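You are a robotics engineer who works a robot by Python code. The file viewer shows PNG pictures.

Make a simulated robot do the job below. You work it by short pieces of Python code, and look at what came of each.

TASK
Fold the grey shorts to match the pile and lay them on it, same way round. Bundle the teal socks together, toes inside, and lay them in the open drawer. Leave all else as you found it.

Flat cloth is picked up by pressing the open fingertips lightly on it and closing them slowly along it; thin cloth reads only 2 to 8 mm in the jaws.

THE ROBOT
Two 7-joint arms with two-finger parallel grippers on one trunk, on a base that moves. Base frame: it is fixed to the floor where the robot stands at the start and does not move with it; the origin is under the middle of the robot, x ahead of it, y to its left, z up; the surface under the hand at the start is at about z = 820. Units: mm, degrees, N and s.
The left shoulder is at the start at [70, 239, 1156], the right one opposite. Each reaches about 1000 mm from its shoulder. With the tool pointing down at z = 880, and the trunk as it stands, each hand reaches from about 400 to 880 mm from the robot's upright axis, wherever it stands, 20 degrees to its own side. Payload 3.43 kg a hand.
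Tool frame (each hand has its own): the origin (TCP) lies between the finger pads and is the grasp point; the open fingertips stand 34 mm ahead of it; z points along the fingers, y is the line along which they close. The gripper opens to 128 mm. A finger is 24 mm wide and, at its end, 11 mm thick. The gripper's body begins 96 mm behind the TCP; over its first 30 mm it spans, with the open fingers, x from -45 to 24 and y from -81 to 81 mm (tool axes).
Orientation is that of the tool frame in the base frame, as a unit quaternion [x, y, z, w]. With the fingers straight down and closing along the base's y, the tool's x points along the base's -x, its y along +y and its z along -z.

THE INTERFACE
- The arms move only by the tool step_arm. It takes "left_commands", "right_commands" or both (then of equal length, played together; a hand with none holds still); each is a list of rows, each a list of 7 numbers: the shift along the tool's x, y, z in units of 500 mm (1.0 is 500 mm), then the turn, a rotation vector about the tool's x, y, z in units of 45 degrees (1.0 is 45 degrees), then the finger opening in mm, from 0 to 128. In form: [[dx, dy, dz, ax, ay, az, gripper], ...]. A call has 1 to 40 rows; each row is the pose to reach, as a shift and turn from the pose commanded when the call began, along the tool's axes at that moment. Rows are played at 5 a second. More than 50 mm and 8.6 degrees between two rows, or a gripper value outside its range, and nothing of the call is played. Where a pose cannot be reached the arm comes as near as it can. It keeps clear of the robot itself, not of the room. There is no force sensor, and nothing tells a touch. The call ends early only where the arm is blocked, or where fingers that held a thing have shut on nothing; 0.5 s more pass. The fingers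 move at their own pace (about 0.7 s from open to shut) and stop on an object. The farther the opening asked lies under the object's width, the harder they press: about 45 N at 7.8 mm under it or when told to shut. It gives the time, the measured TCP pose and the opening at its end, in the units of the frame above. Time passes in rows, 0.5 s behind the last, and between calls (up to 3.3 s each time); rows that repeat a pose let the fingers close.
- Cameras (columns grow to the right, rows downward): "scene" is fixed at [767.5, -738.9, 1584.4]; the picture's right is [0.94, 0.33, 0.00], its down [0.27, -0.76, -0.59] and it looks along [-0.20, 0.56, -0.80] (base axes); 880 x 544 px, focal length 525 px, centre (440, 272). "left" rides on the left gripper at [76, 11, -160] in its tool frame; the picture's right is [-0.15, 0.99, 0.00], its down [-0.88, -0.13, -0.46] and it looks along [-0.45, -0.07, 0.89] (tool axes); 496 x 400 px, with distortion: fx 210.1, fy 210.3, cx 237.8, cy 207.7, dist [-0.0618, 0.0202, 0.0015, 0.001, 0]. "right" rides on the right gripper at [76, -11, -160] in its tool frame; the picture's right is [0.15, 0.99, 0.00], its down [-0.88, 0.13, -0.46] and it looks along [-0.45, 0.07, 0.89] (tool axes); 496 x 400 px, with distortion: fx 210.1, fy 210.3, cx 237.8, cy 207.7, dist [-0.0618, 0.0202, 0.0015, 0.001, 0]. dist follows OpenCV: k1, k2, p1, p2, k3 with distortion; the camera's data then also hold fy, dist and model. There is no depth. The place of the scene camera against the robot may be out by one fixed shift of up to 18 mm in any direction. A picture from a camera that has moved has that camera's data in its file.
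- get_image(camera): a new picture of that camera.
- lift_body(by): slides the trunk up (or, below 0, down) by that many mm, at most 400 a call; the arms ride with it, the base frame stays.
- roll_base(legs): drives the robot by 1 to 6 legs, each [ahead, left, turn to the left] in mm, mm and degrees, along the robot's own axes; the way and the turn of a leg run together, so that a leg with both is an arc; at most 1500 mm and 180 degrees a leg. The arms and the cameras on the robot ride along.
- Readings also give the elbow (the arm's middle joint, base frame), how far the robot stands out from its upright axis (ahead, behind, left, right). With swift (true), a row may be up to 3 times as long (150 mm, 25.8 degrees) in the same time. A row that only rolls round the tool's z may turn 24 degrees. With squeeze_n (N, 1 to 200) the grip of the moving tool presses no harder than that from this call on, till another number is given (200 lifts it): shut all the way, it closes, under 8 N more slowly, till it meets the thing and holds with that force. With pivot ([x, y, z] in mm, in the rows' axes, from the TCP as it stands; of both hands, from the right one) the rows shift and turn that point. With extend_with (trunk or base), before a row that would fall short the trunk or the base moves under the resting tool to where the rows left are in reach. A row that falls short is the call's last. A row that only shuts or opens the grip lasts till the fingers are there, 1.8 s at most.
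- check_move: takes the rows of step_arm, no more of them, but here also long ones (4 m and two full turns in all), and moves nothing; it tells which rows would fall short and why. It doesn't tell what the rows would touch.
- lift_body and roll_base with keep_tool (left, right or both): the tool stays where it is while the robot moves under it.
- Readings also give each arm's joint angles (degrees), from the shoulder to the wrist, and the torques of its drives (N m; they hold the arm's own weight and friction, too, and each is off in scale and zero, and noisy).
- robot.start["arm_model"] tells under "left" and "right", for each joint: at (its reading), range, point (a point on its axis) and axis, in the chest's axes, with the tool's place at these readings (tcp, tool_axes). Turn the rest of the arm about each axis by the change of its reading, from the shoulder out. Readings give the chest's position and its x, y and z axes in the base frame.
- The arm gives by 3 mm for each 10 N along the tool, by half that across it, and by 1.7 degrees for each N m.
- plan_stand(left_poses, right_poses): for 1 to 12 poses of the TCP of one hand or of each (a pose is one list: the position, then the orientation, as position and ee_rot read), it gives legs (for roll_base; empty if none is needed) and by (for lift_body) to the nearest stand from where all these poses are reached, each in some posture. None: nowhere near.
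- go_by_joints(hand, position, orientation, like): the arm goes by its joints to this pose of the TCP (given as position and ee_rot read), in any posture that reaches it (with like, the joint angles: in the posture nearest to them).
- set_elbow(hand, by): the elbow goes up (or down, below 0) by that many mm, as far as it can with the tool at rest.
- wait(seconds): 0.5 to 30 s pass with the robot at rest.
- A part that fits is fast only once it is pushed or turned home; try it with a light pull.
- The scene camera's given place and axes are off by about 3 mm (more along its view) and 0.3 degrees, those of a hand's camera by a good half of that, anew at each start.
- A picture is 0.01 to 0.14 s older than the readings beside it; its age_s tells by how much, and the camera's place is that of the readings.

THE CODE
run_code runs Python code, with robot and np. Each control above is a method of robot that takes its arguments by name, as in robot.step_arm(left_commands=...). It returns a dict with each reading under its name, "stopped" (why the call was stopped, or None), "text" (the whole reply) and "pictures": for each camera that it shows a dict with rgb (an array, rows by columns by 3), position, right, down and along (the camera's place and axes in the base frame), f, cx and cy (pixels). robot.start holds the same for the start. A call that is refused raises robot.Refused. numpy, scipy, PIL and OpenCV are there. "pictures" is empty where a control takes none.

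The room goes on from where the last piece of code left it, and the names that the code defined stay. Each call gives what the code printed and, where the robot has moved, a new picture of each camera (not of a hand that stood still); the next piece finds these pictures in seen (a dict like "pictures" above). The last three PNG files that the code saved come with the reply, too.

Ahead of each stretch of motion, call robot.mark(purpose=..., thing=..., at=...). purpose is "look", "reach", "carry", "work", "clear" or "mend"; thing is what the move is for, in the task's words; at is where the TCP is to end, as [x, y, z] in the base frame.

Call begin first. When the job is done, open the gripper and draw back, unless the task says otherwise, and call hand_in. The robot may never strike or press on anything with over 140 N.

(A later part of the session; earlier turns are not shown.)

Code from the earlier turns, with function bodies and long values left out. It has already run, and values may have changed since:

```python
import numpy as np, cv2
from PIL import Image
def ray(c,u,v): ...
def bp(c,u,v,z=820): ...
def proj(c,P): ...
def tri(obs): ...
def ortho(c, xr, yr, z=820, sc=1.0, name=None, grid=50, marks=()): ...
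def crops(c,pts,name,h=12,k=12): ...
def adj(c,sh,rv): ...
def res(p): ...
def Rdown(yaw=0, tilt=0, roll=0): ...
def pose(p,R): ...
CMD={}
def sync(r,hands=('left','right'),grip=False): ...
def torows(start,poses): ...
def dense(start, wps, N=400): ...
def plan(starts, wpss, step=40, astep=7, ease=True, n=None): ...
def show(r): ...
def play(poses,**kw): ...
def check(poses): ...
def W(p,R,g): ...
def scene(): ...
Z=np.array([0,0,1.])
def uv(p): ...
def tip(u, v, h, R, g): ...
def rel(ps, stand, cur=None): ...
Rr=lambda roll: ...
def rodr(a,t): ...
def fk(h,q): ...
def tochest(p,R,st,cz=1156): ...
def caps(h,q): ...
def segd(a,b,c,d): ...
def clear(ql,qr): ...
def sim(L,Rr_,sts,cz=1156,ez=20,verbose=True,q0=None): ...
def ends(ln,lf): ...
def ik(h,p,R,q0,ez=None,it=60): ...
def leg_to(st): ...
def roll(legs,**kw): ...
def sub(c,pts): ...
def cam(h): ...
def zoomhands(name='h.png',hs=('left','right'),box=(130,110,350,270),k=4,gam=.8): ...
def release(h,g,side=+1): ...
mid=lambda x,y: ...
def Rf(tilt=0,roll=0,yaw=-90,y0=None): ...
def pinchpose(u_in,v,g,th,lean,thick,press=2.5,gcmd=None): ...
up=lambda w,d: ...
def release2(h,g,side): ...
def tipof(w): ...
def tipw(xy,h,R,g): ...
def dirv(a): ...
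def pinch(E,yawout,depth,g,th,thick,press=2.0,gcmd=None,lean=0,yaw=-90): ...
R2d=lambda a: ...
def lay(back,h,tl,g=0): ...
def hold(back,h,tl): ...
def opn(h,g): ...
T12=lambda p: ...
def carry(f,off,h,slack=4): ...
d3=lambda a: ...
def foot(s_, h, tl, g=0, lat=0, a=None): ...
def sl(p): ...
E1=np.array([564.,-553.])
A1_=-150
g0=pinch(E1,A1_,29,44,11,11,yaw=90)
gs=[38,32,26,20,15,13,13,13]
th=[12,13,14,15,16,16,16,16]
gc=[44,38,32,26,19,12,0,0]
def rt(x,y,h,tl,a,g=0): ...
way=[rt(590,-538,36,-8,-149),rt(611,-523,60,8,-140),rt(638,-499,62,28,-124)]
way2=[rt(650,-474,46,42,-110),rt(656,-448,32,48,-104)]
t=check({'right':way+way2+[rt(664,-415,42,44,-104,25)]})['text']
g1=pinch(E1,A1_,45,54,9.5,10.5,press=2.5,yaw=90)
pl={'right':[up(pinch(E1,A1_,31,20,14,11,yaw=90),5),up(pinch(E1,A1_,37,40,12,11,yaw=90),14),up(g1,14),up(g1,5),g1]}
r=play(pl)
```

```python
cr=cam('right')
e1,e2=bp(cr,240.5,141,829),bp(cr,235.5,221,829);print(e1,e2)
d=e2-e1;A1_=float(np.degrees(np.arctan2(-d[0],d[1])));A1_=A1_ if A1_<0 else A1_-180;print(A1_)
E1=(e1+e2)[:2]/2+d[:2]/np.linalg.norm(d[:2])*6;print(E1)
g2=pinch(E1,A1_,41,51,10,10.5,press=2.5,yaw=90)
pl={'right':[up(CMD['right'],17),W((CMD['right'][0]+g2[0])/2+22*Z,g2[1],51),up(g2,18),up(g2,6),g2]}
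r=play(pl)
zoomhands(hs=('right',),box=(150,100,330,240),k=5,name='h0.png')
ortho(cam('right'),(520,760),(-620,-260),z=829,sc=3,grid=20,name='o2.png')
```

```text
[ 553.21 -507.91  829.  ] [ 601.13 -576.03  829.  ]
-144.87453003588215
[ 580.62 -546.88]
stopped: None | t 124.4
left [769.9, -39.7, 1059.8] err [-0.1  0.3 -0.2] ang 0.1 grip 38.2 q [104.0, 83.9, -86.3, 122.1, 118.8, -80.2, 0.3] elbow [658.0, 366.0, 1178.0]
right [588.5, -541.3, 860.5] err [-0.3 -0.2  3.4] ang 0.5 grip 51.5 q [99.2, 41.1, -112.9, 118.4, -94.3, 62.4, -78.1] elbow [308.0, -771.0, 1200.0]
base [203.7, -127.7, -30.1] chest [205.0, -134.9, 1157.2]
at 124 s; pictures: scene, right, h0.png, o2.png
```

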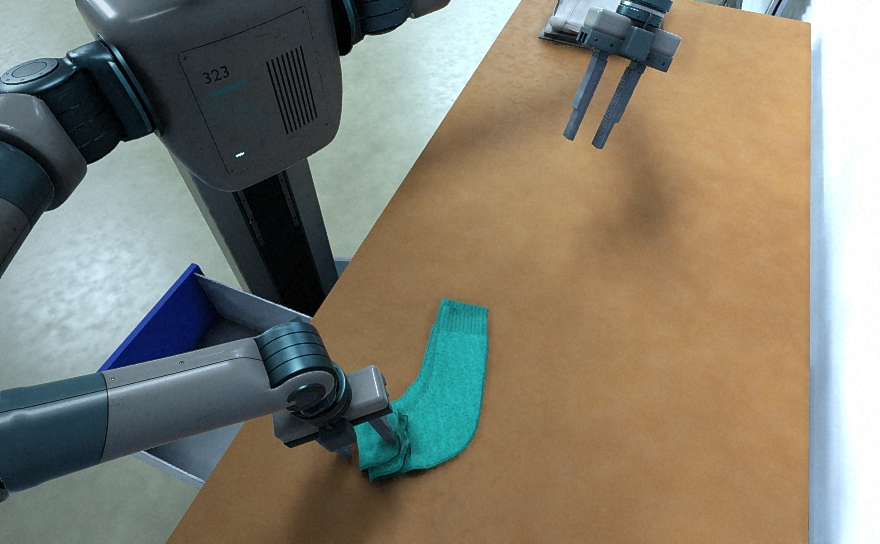

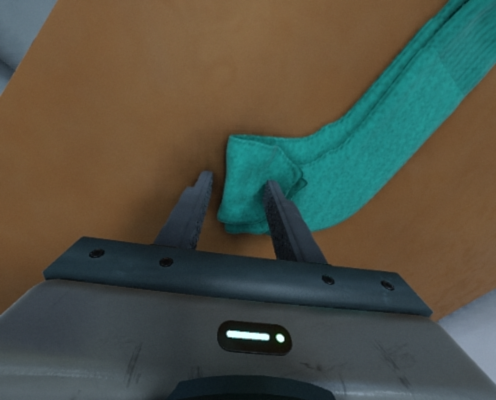

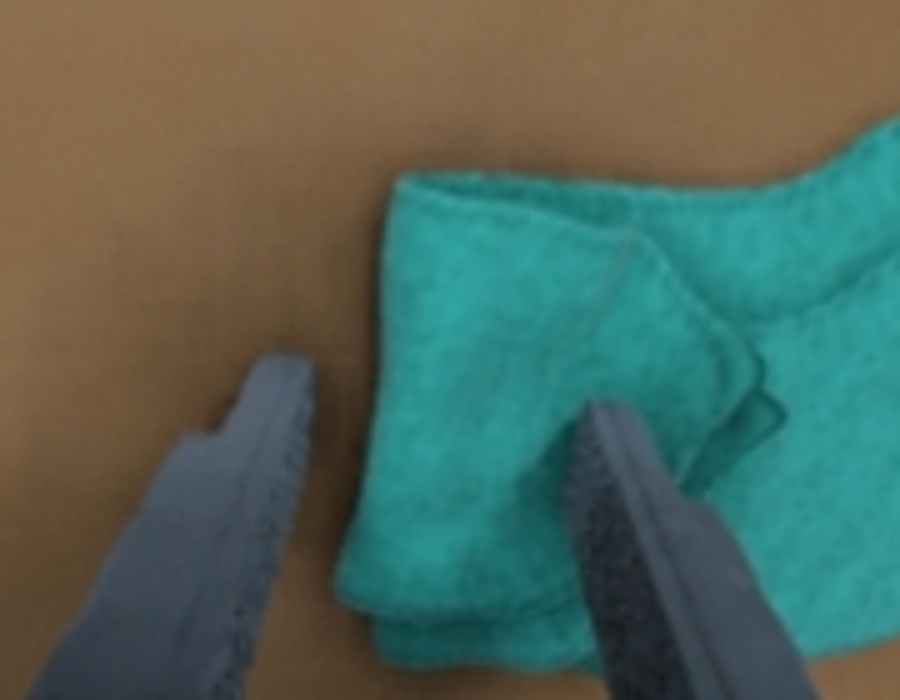

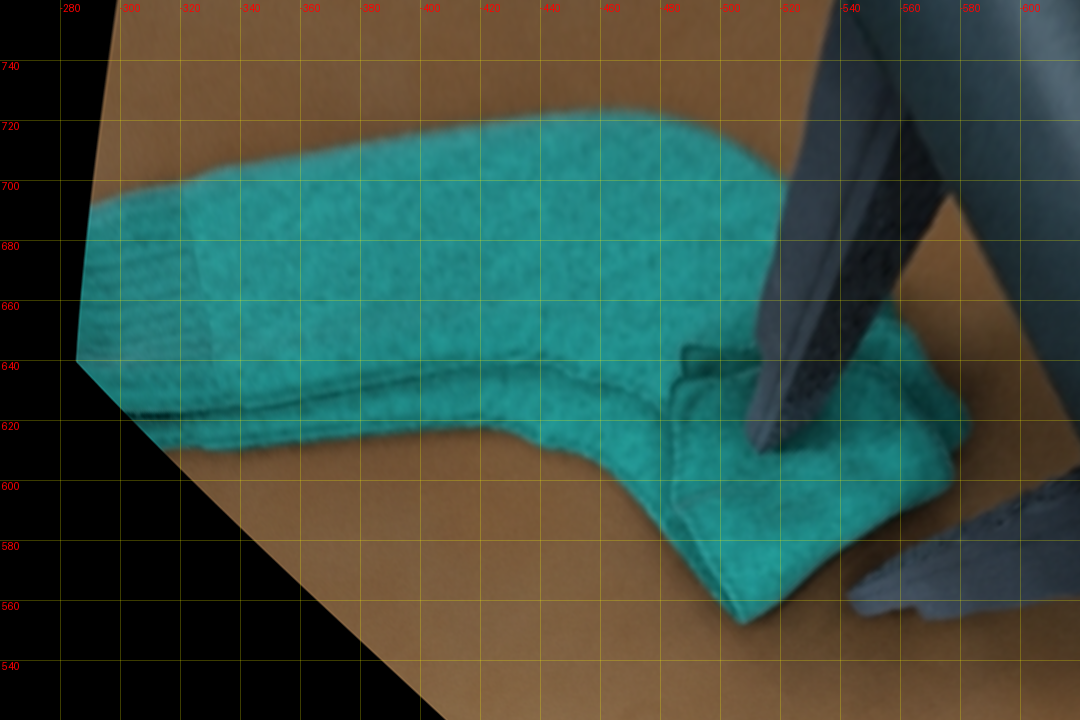

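```python
gs=[45,39,33,27,21,16,13,13,13]; th=[11,12.5,14.5,17,20,22,22,22,22]; gc=[51,45,39,33,27,21,13,0,0]
r=play({'right':[pinch(E1,A1_,41,g,t,10.5,press=2.5,gcmd=c,yaw=90) for g,t,c in zip(gs,th,gc)]},squeeze_n=28)
zoomhands(hs=('right',),box=(150,100,330,240),k=5,name='h0.png')
S=scene();Image.fromarray(S['rgb'][280:544,240:540]).resize((1200,1056),Image.BICUBIC).save('sc.png')
```

```text
stopped: None | t 126.7
left [770.0, -39.8, 1059.9] err [ 0.   0.2 -0.1] ang 0.1 grip 38.2 q [104.1, 83.9, -86.3, 122.1, 118.8, -80.2, 0.3] elbow [659.0, 366.0, 1178.0]
right [599.3, -533.9, 858.3] err [0.5 0.2 1.2] ang 0.3 grip 6.5 q [95.0, 46.9, -110.2, 121.1, -100.4, 52.1, -78.8] elbow [269.0, -787.0, 1173.0]
base [203.8, -127.6, -30.1] chest [205.1, -135.0, 1157.0]
at 127 s; pictures: scene, right, h0.png, sc.png
```

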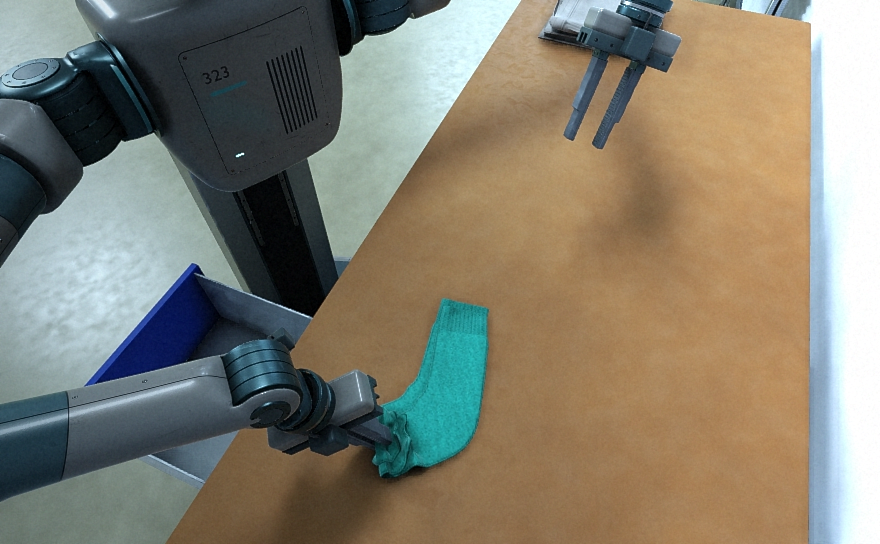

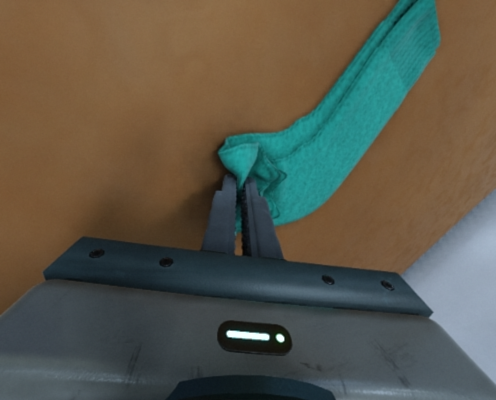

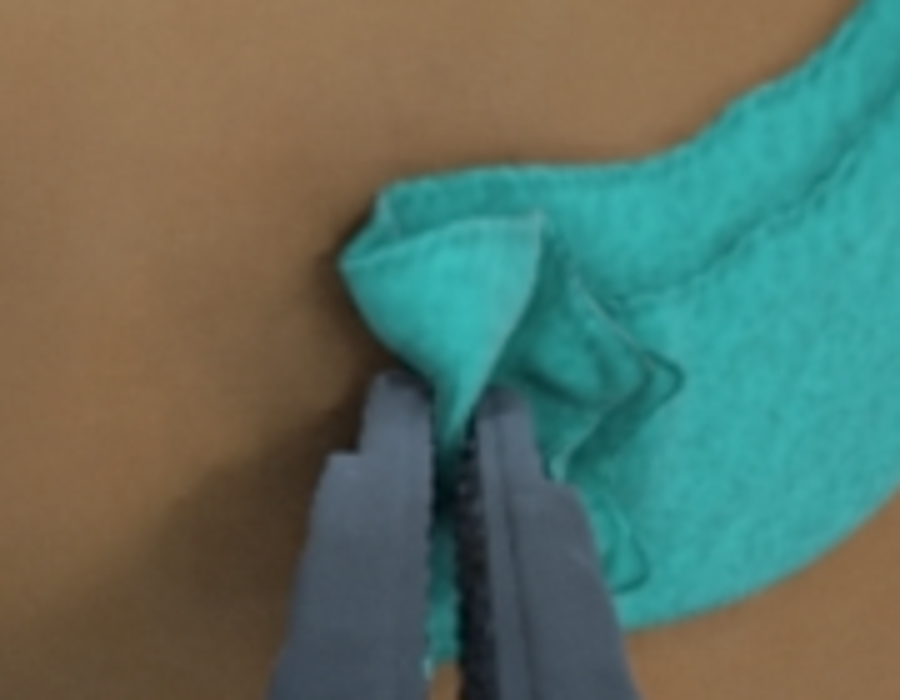

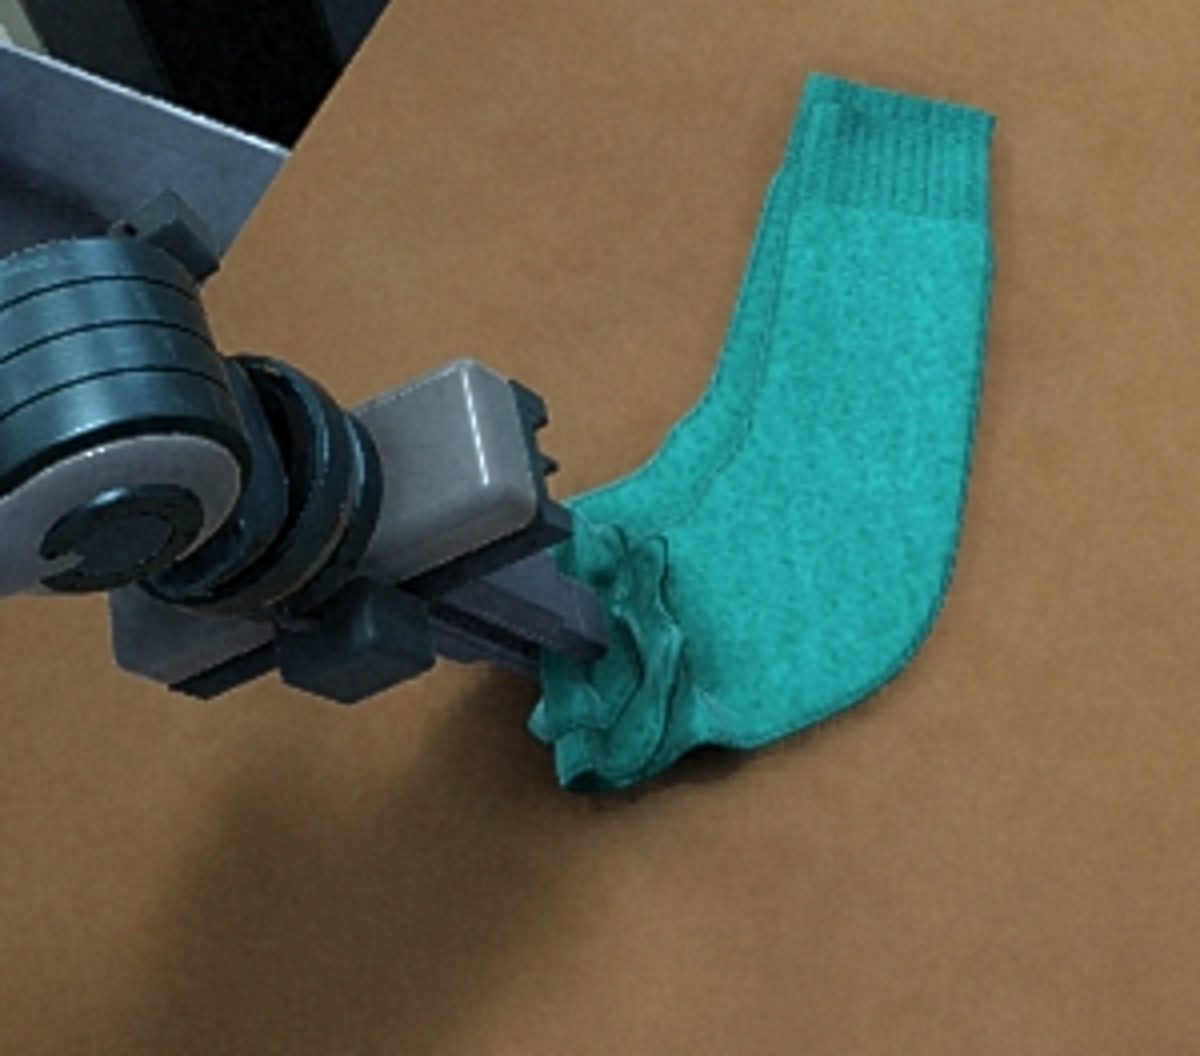

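```python
way=[rt(612,-525,34,-12,-144),rt(628,-512,55,6,-136),rt(650,-491,57,28,-120)]
way2=[rt(660,-469,44,42,-106),rt(664,-448,32,48,-99)]
t=check({'right':way+way2+[rt(669,-415,42,44,-99,25)]})['text'];assert 'every row' in t,t
robot.mark(purpose='work',thing='teal socks',at=[float(x) for x in way2[-1][0]])
r=play(plan(CMD,{'right':way},step=20,astep=7))
zoomhands(hs=('right',),box=(130,80,370,260),k=5)
S=scene();Image.fromarray(S['rgb'][280:544,280:580]).resize((1200,1056),Image.BICUBIC).save('sc.png')
```

```text
stopped: None | t 129.2
left [770.2, -40.1, 1059.8] err [ 0.2 -0.1 -0.2] ang 0.1 grip 38.2 q [104.1, 83.8, -86.2, 122.3, 118.8, -80.2, 0.5] elbow [659.0, 366.0, 1179.0]
right [657.8, -477.8, 907.1] err [-0.2 -0.6  0.1] ang 0.2 grip 6.1 q [105.0, 6.7, -116.6, 95.4, -80.0, 92.3, -97.2] elbow [494.0, -604.1, 1255.0]
base [203.7, -127.6, -30.1] chest [206.5, -134.5, 1157.4]
at 129 s; pictures: scene, right, h.png, sc.png
```

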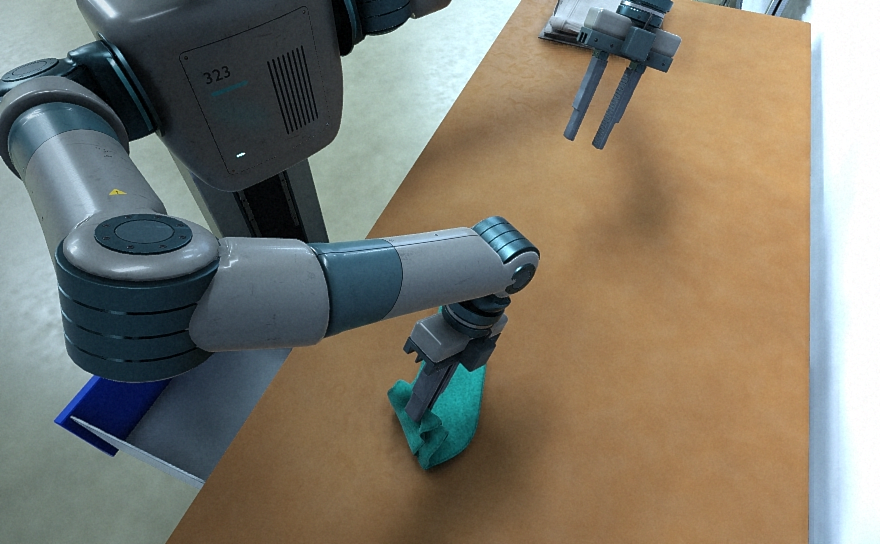

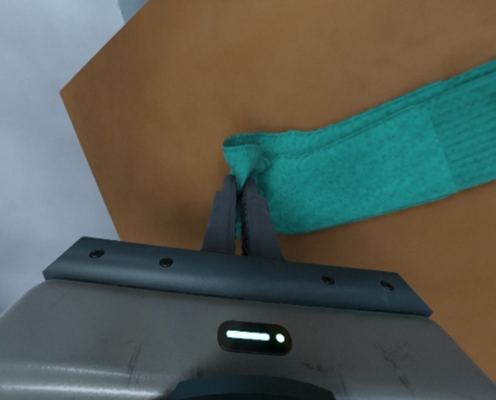

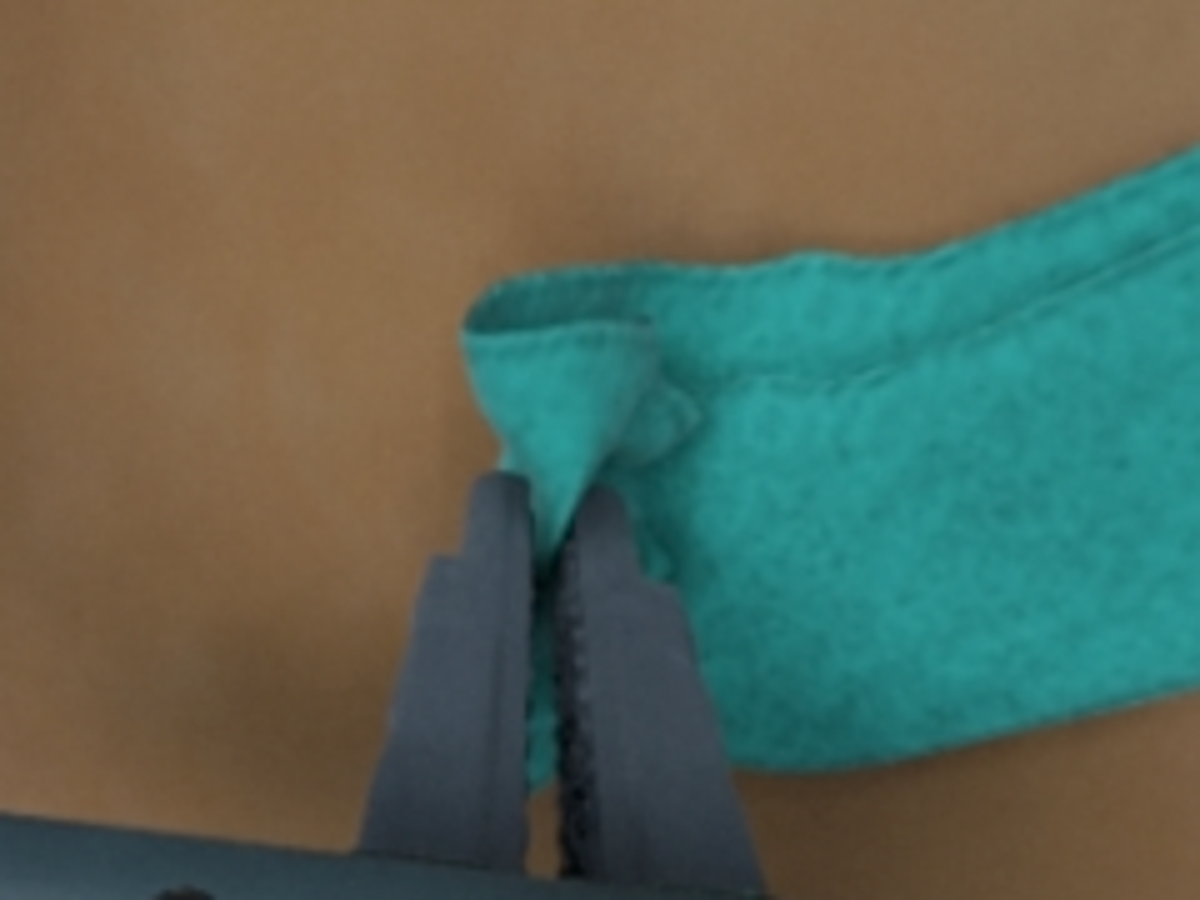

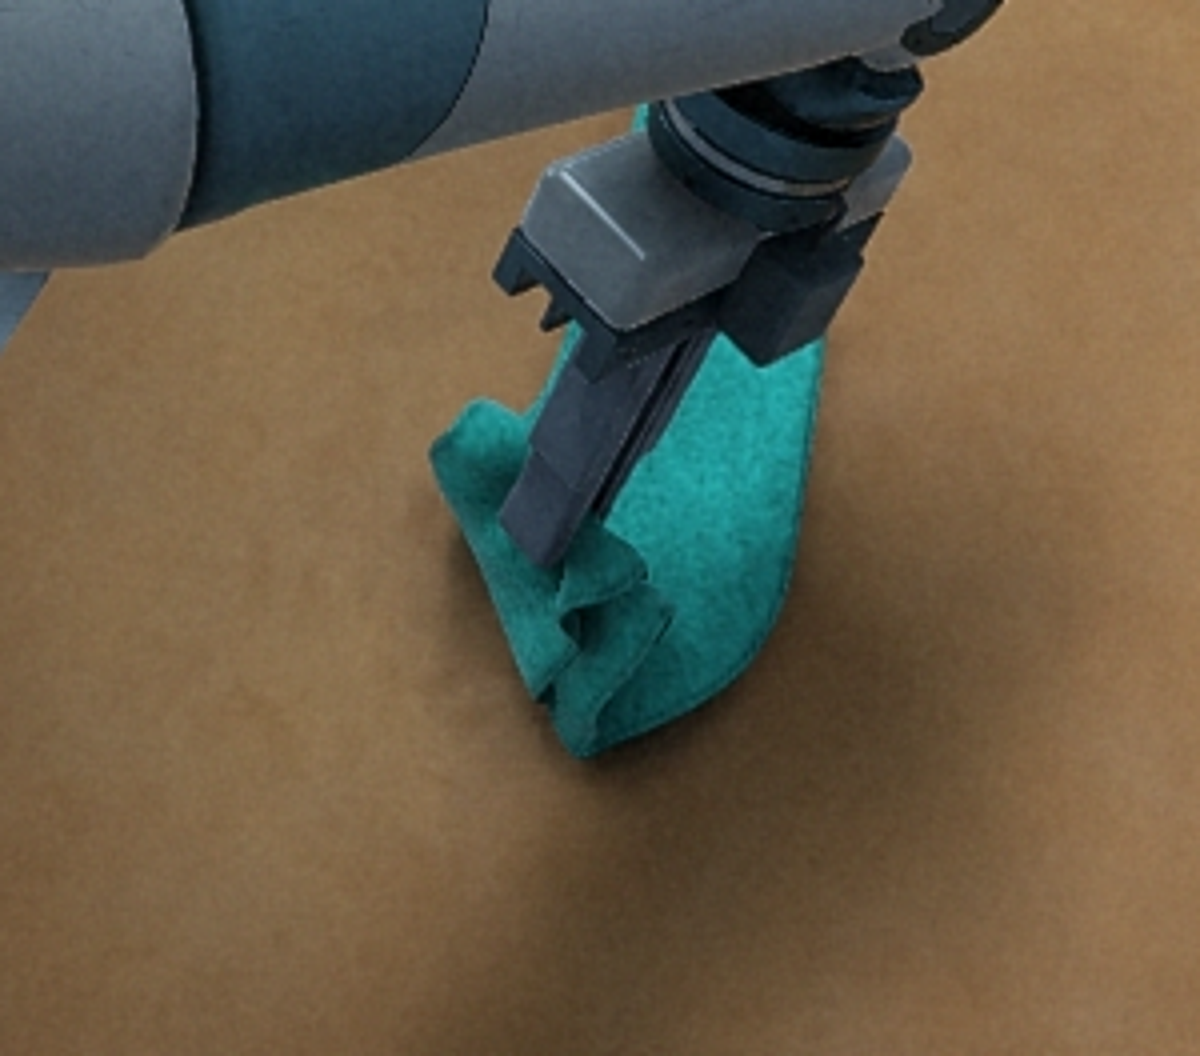

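```python
r=play(plan(CMD,{'right':way2},step=16,astep=6))
zoomhands(hs=('right',),box=(130,80,370,260),k=5)
S=scene();Image.fromarray(S['rgb'][280:544,280:580]).resize((1200,1056),Image.BICUBIC).save('sc.png')
ortho(S,(540,780),(-600,-240),z=835,sc=3,grid=20,name='o2.png')
```

```text
stopped: None | t 131.4
left [770.3, -40.1, 1059.8] err [ 0.3 -0.1 -0.2] ang 0.1 grip 38.2 q [104.1, 83.8, -86.3, 122.4, 118.7, -80.1, 0.6] elbow [659.0, 366.0, 1180.0]
right [667.6, -423.3, 874.8] err [-0.4 -0.3  0. ] ang 0.1 grip 6.1 q [102.9, -11.1, -124.9, 93.5, -88.1, 99.5, -101.8] elbow [551.0, -487.0, 1233.0]
base [203.7, -127.6, -30.1] chest [206.6, -133.9, 1158.0]
at 131 s; pictures: scene, right, h.png, sc.png, o2.png
```

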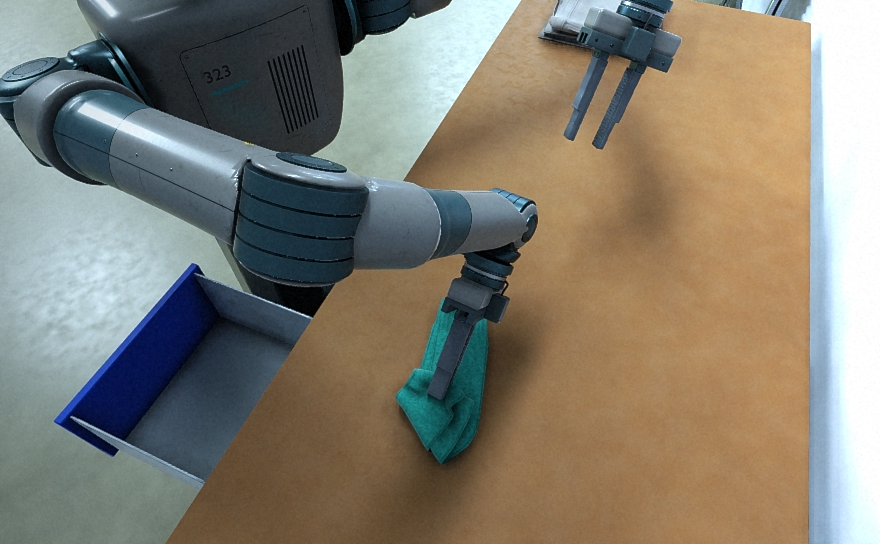

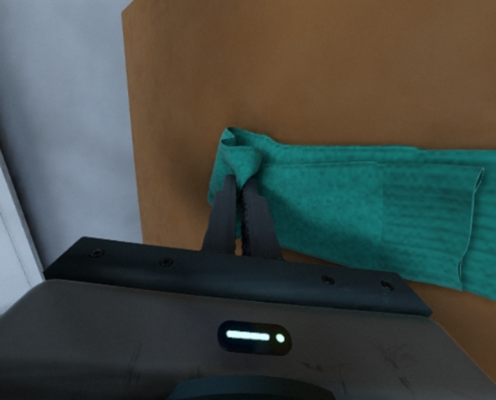

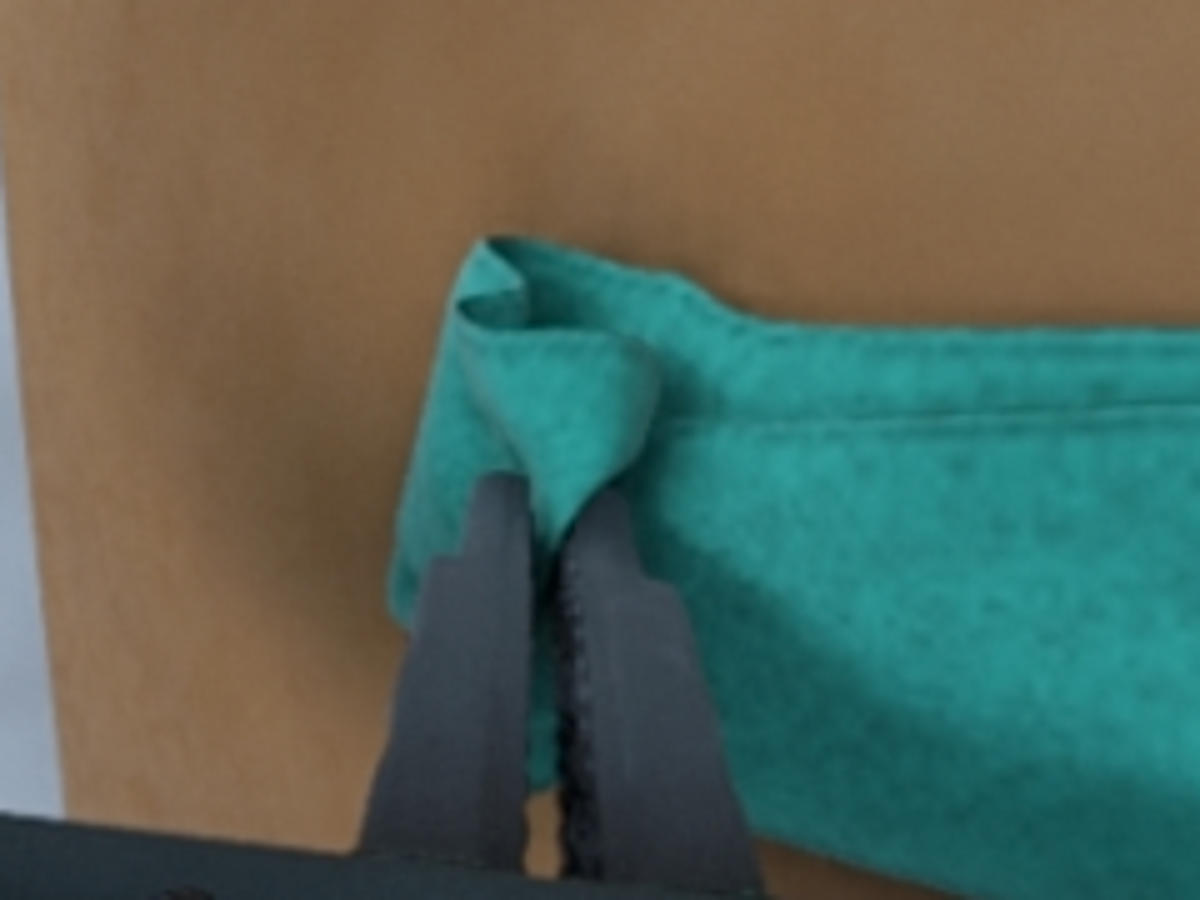

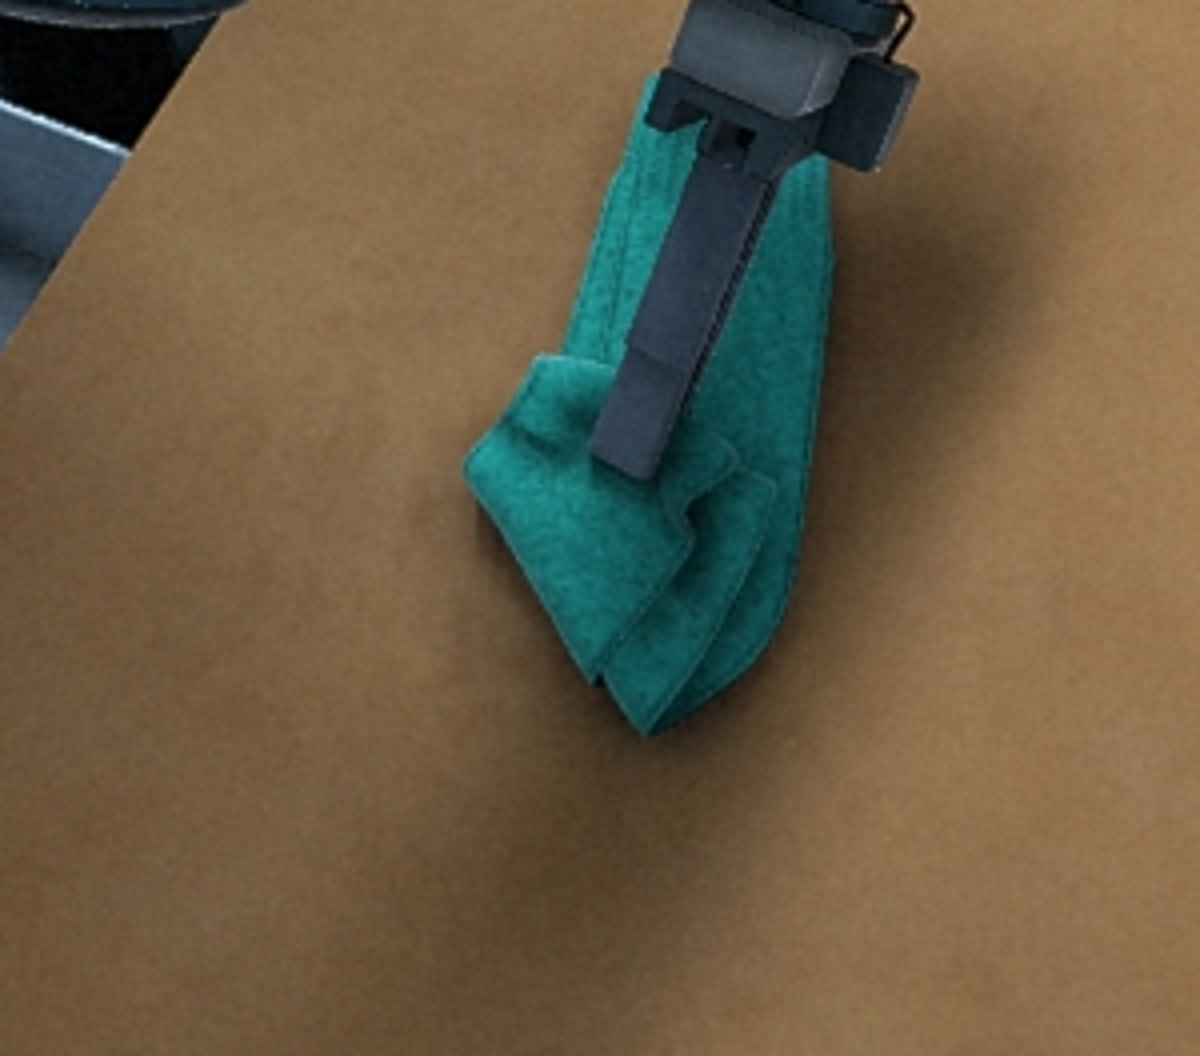

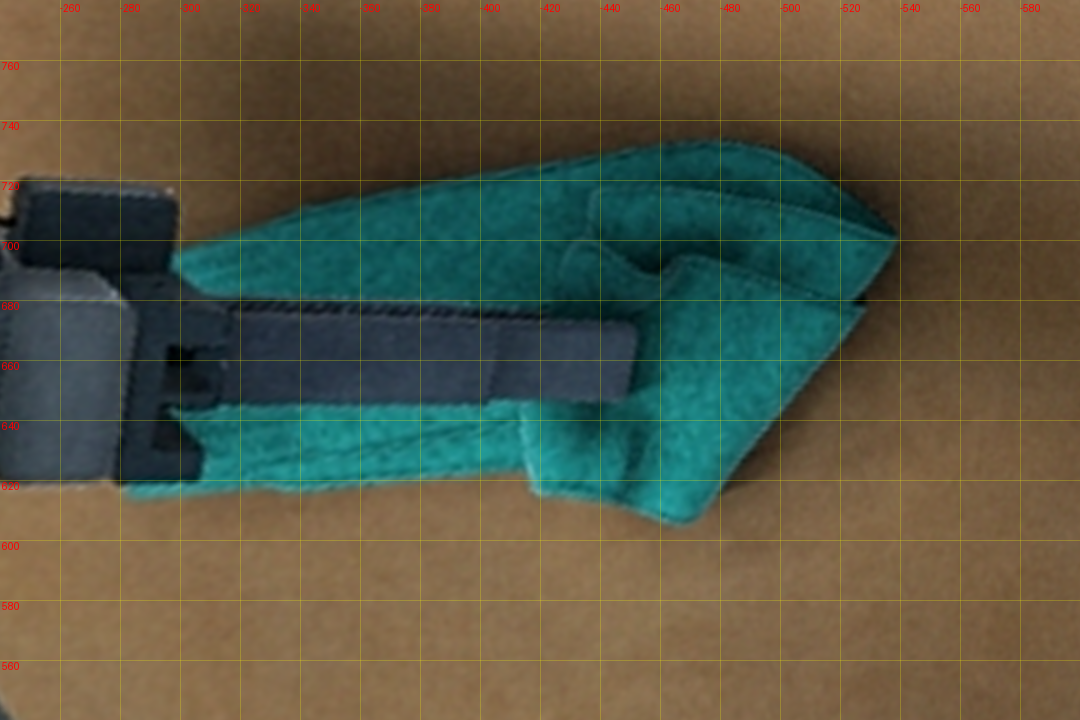

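```python
a0=rt(665,-445,27,48,-99,0)
a=W(a0[0]-a0[1].apply([0,1,0])*6,a0[1],18)
EC=np.array([651.,-275.]);ACu=96
gc_=pinch(EC,ACu,40,54,6.5,7)
pl={'right':[a0,a]+plan({'right':a},{'right':[rt(669,-418,32,45,-97,18),rt(668,-392,42,38,-93,22),rt(660,-335,72,20,-87,42),up(gc_,70)]},step=26,astep=7.5)['right']}
t=check(pl)['text'];assert 'every row' in t,t
robot.mark(purpose='reach',thing='teal socks',at=[float(x) for x in gc_[0]])
r=play(pl)
zoomhands(hs=('right',),box=(40,60,330,240),k=5)
S=scene();Image.fromarray(S['rgb'][280:544,280:580]).resize((1200,1056),Image.BICUBIC).save('sc.png')
ortho(cam('right'),(560,780),(-580,-230),z=826,sc=3.5,grid=20,name='o2.png',marks=[EC+dirv(ACu)*d for d in(-40,14)])
```

```text
stopped: None | t 134.1
left [770.3, -39.8, 1059.6] err [ 0.3  0.2 -0.4] ang 0.1 grip 38.2 q [104.1, 83.8, -86.3, 122.3, 118.7, -80.1, 0.5] elbow [659.0, 366.0, 1179.0]
right [651.5, -284.4, 926.1] err [-0.5 -0.1  0.4] ang 0.3 grip 52.2 q [102.2, 0.4, -101.9, 106.5, -84.2, 81.6, -111.6] elbow [521.0, -562.0, 1242.0]
base [203.7, -127.6, -30.1] chest [206.5, -134.1, 1158.0]
at 134 s; pictures: scene, right, h.png, sc.png, o2.png
```

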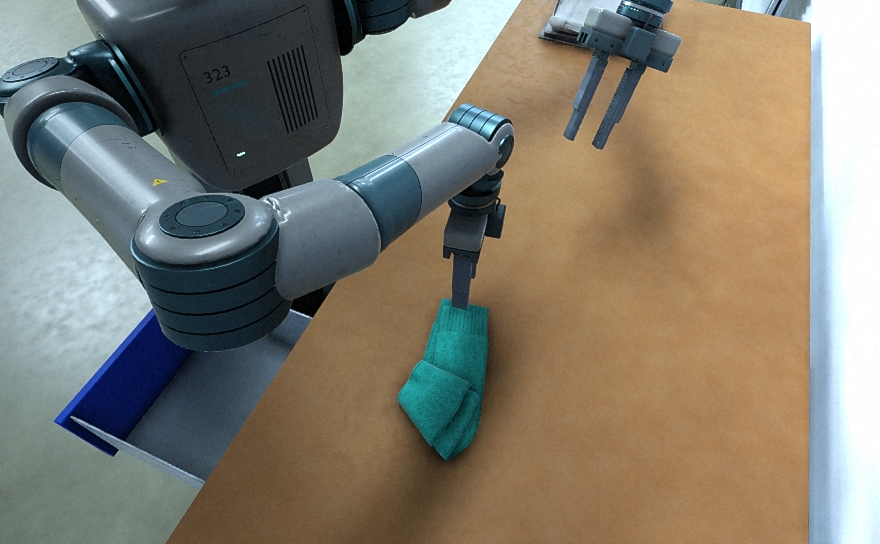

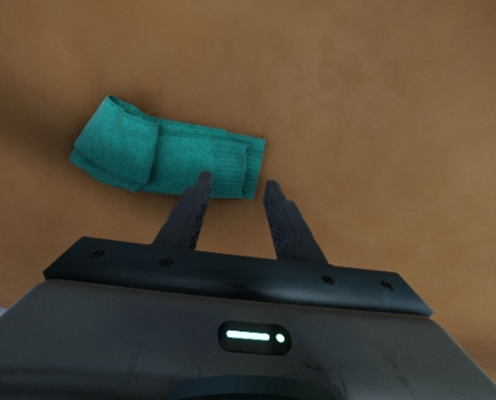

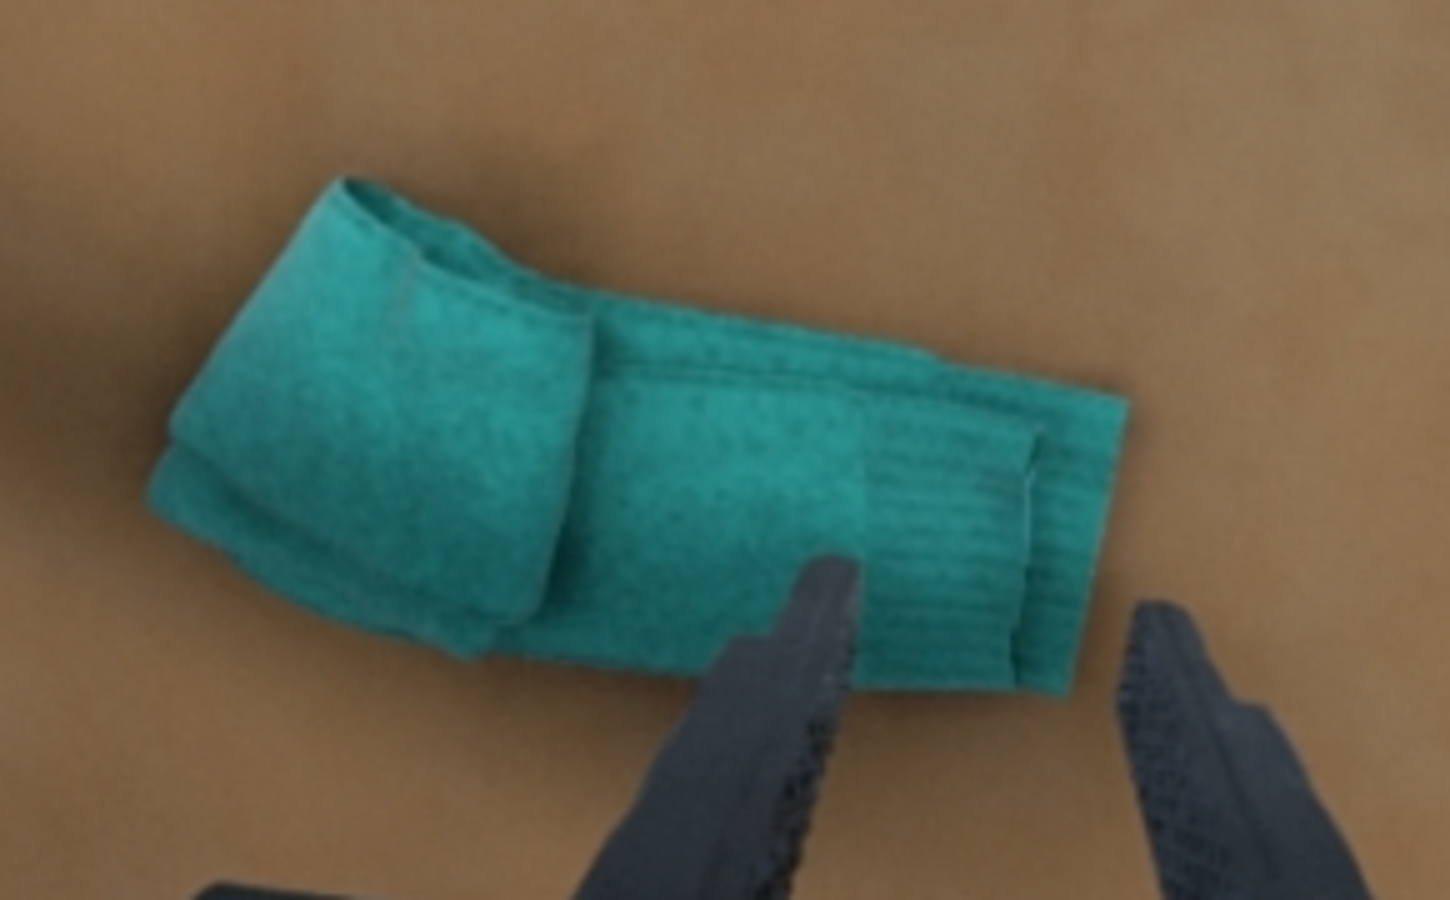

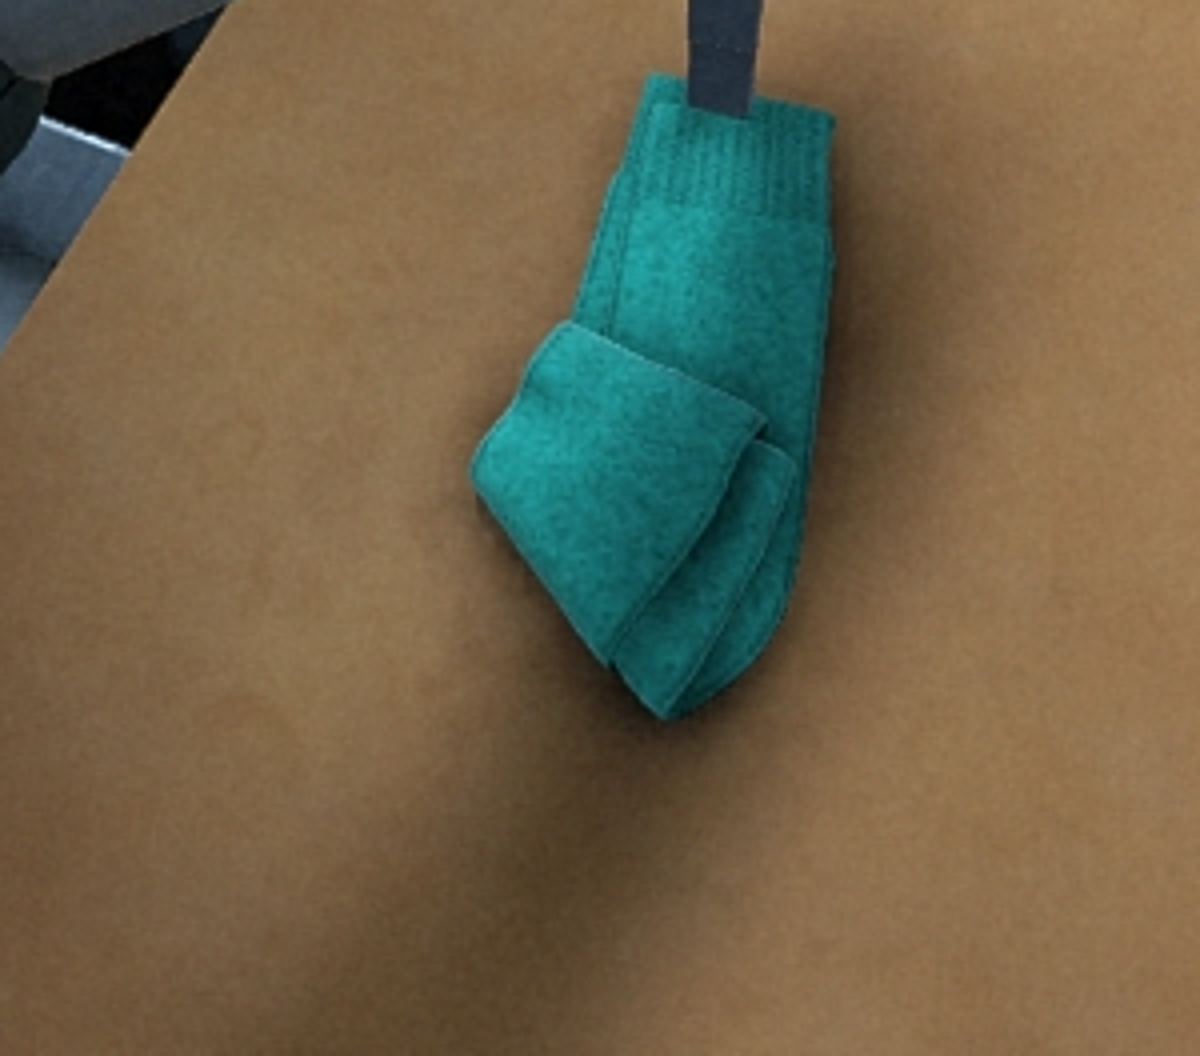

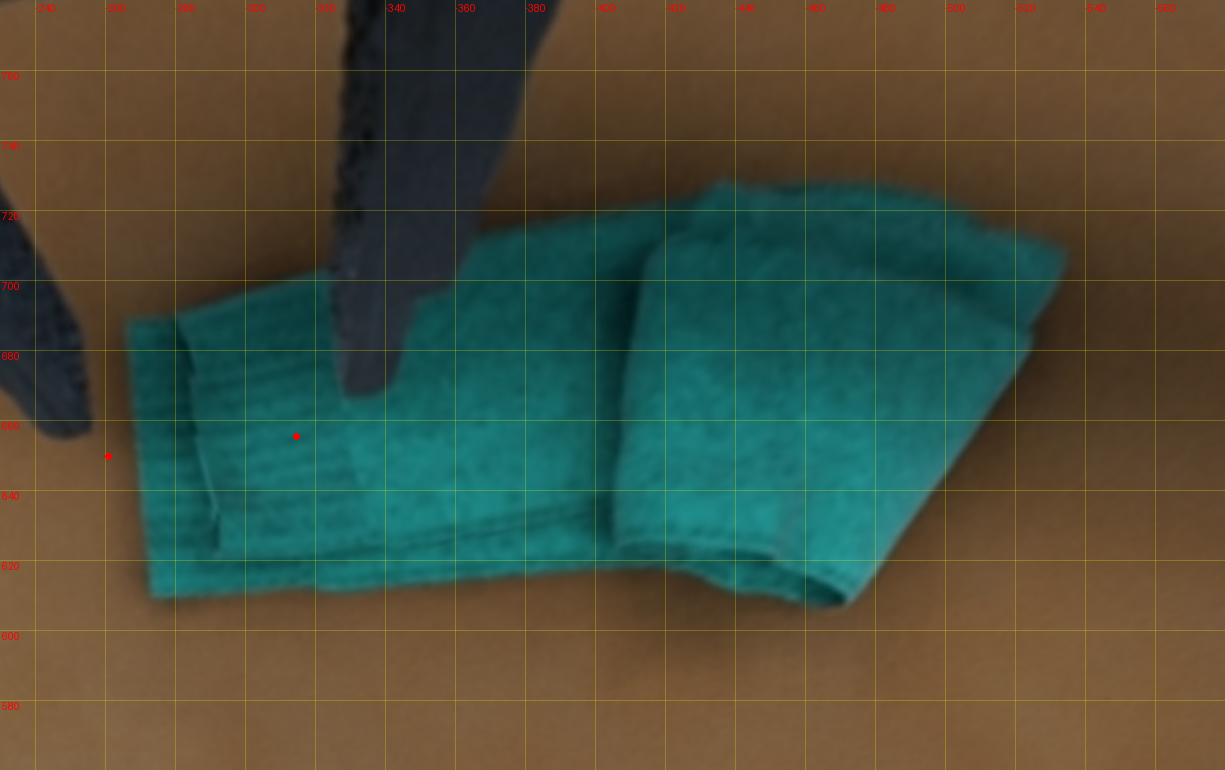

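```python
EC=np.array([653.,-269.5]);ACu=97
gc_=pinch(EC,ACu,41,52,6.5,6.5)
r=play(plan(CMD,{'right':[up(gc_,24),gc_]},step=26))
zoomhands(hs=('right',),box=(150,100,330,240),k=5,name='h0.png')
gs=[45,39,33,27,21,15,9,7,7]; th=[7.5,8.5,10,11.5,13,14,14,14,14]; gc=[52,45,39,33,27,21,13,0,0]
r=play({'right':[pinch(EC,ACu,41,g,t,6,press=2.5,gcmd=c) for g,t,c in zip(gs,th,gc)]},squeeze_n=28)
zoomhands(hs=('right',),box=(150,100,330,240),k=5,name='h.png')
```

```text
stopped: None | t 135.5
left [769.6, -40.1, 1060.1] err [-0.4 -0.1  0.1] ang 0.2 grip 38.2 q [104.1, 83.8, -86.2, 122.3, 118.8, -80.2, 0.6] elbow [659.0, 366.0, 1179.0]
right [654.4, -280.9, 858.5] err [ 0.  -0.2  3.2] ang 0.2 grip 52.1 q [96.9, -1.3, -107.1, 104.9, -90.3, 77.6, -111.5] elbow [532.0, -554.0, 1200.0]
base [203.7, -127.7, -30.1] chest [205.7, -134.1, 1157.4]
stopped: None | t 137.8
left [770.2, -40.3, 1059.8] err [ 0.2 -0.3 -0.2] ang 0.1 grip 38.2 q [104.1, 83.7, -86.2, 122.2, 118.8, -80.2, 0.6] elbow [660.0, 365.0, 1179.0]
right [656.4, -299.1, 857.4] err [-0.2 -0.4  1.8] ang 0.1 grip 5.1 q [98.7, -3.5, -109.8, 104.7, -91.7, 81.2, -109.7] elbow [537.0, -539.0, 1211.0]
base [203.7, -127.8, -30.1] chest [206.0, -133.9, 1157.1]
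at 138 s; pictures: scene, right, h0.png, h.png
```

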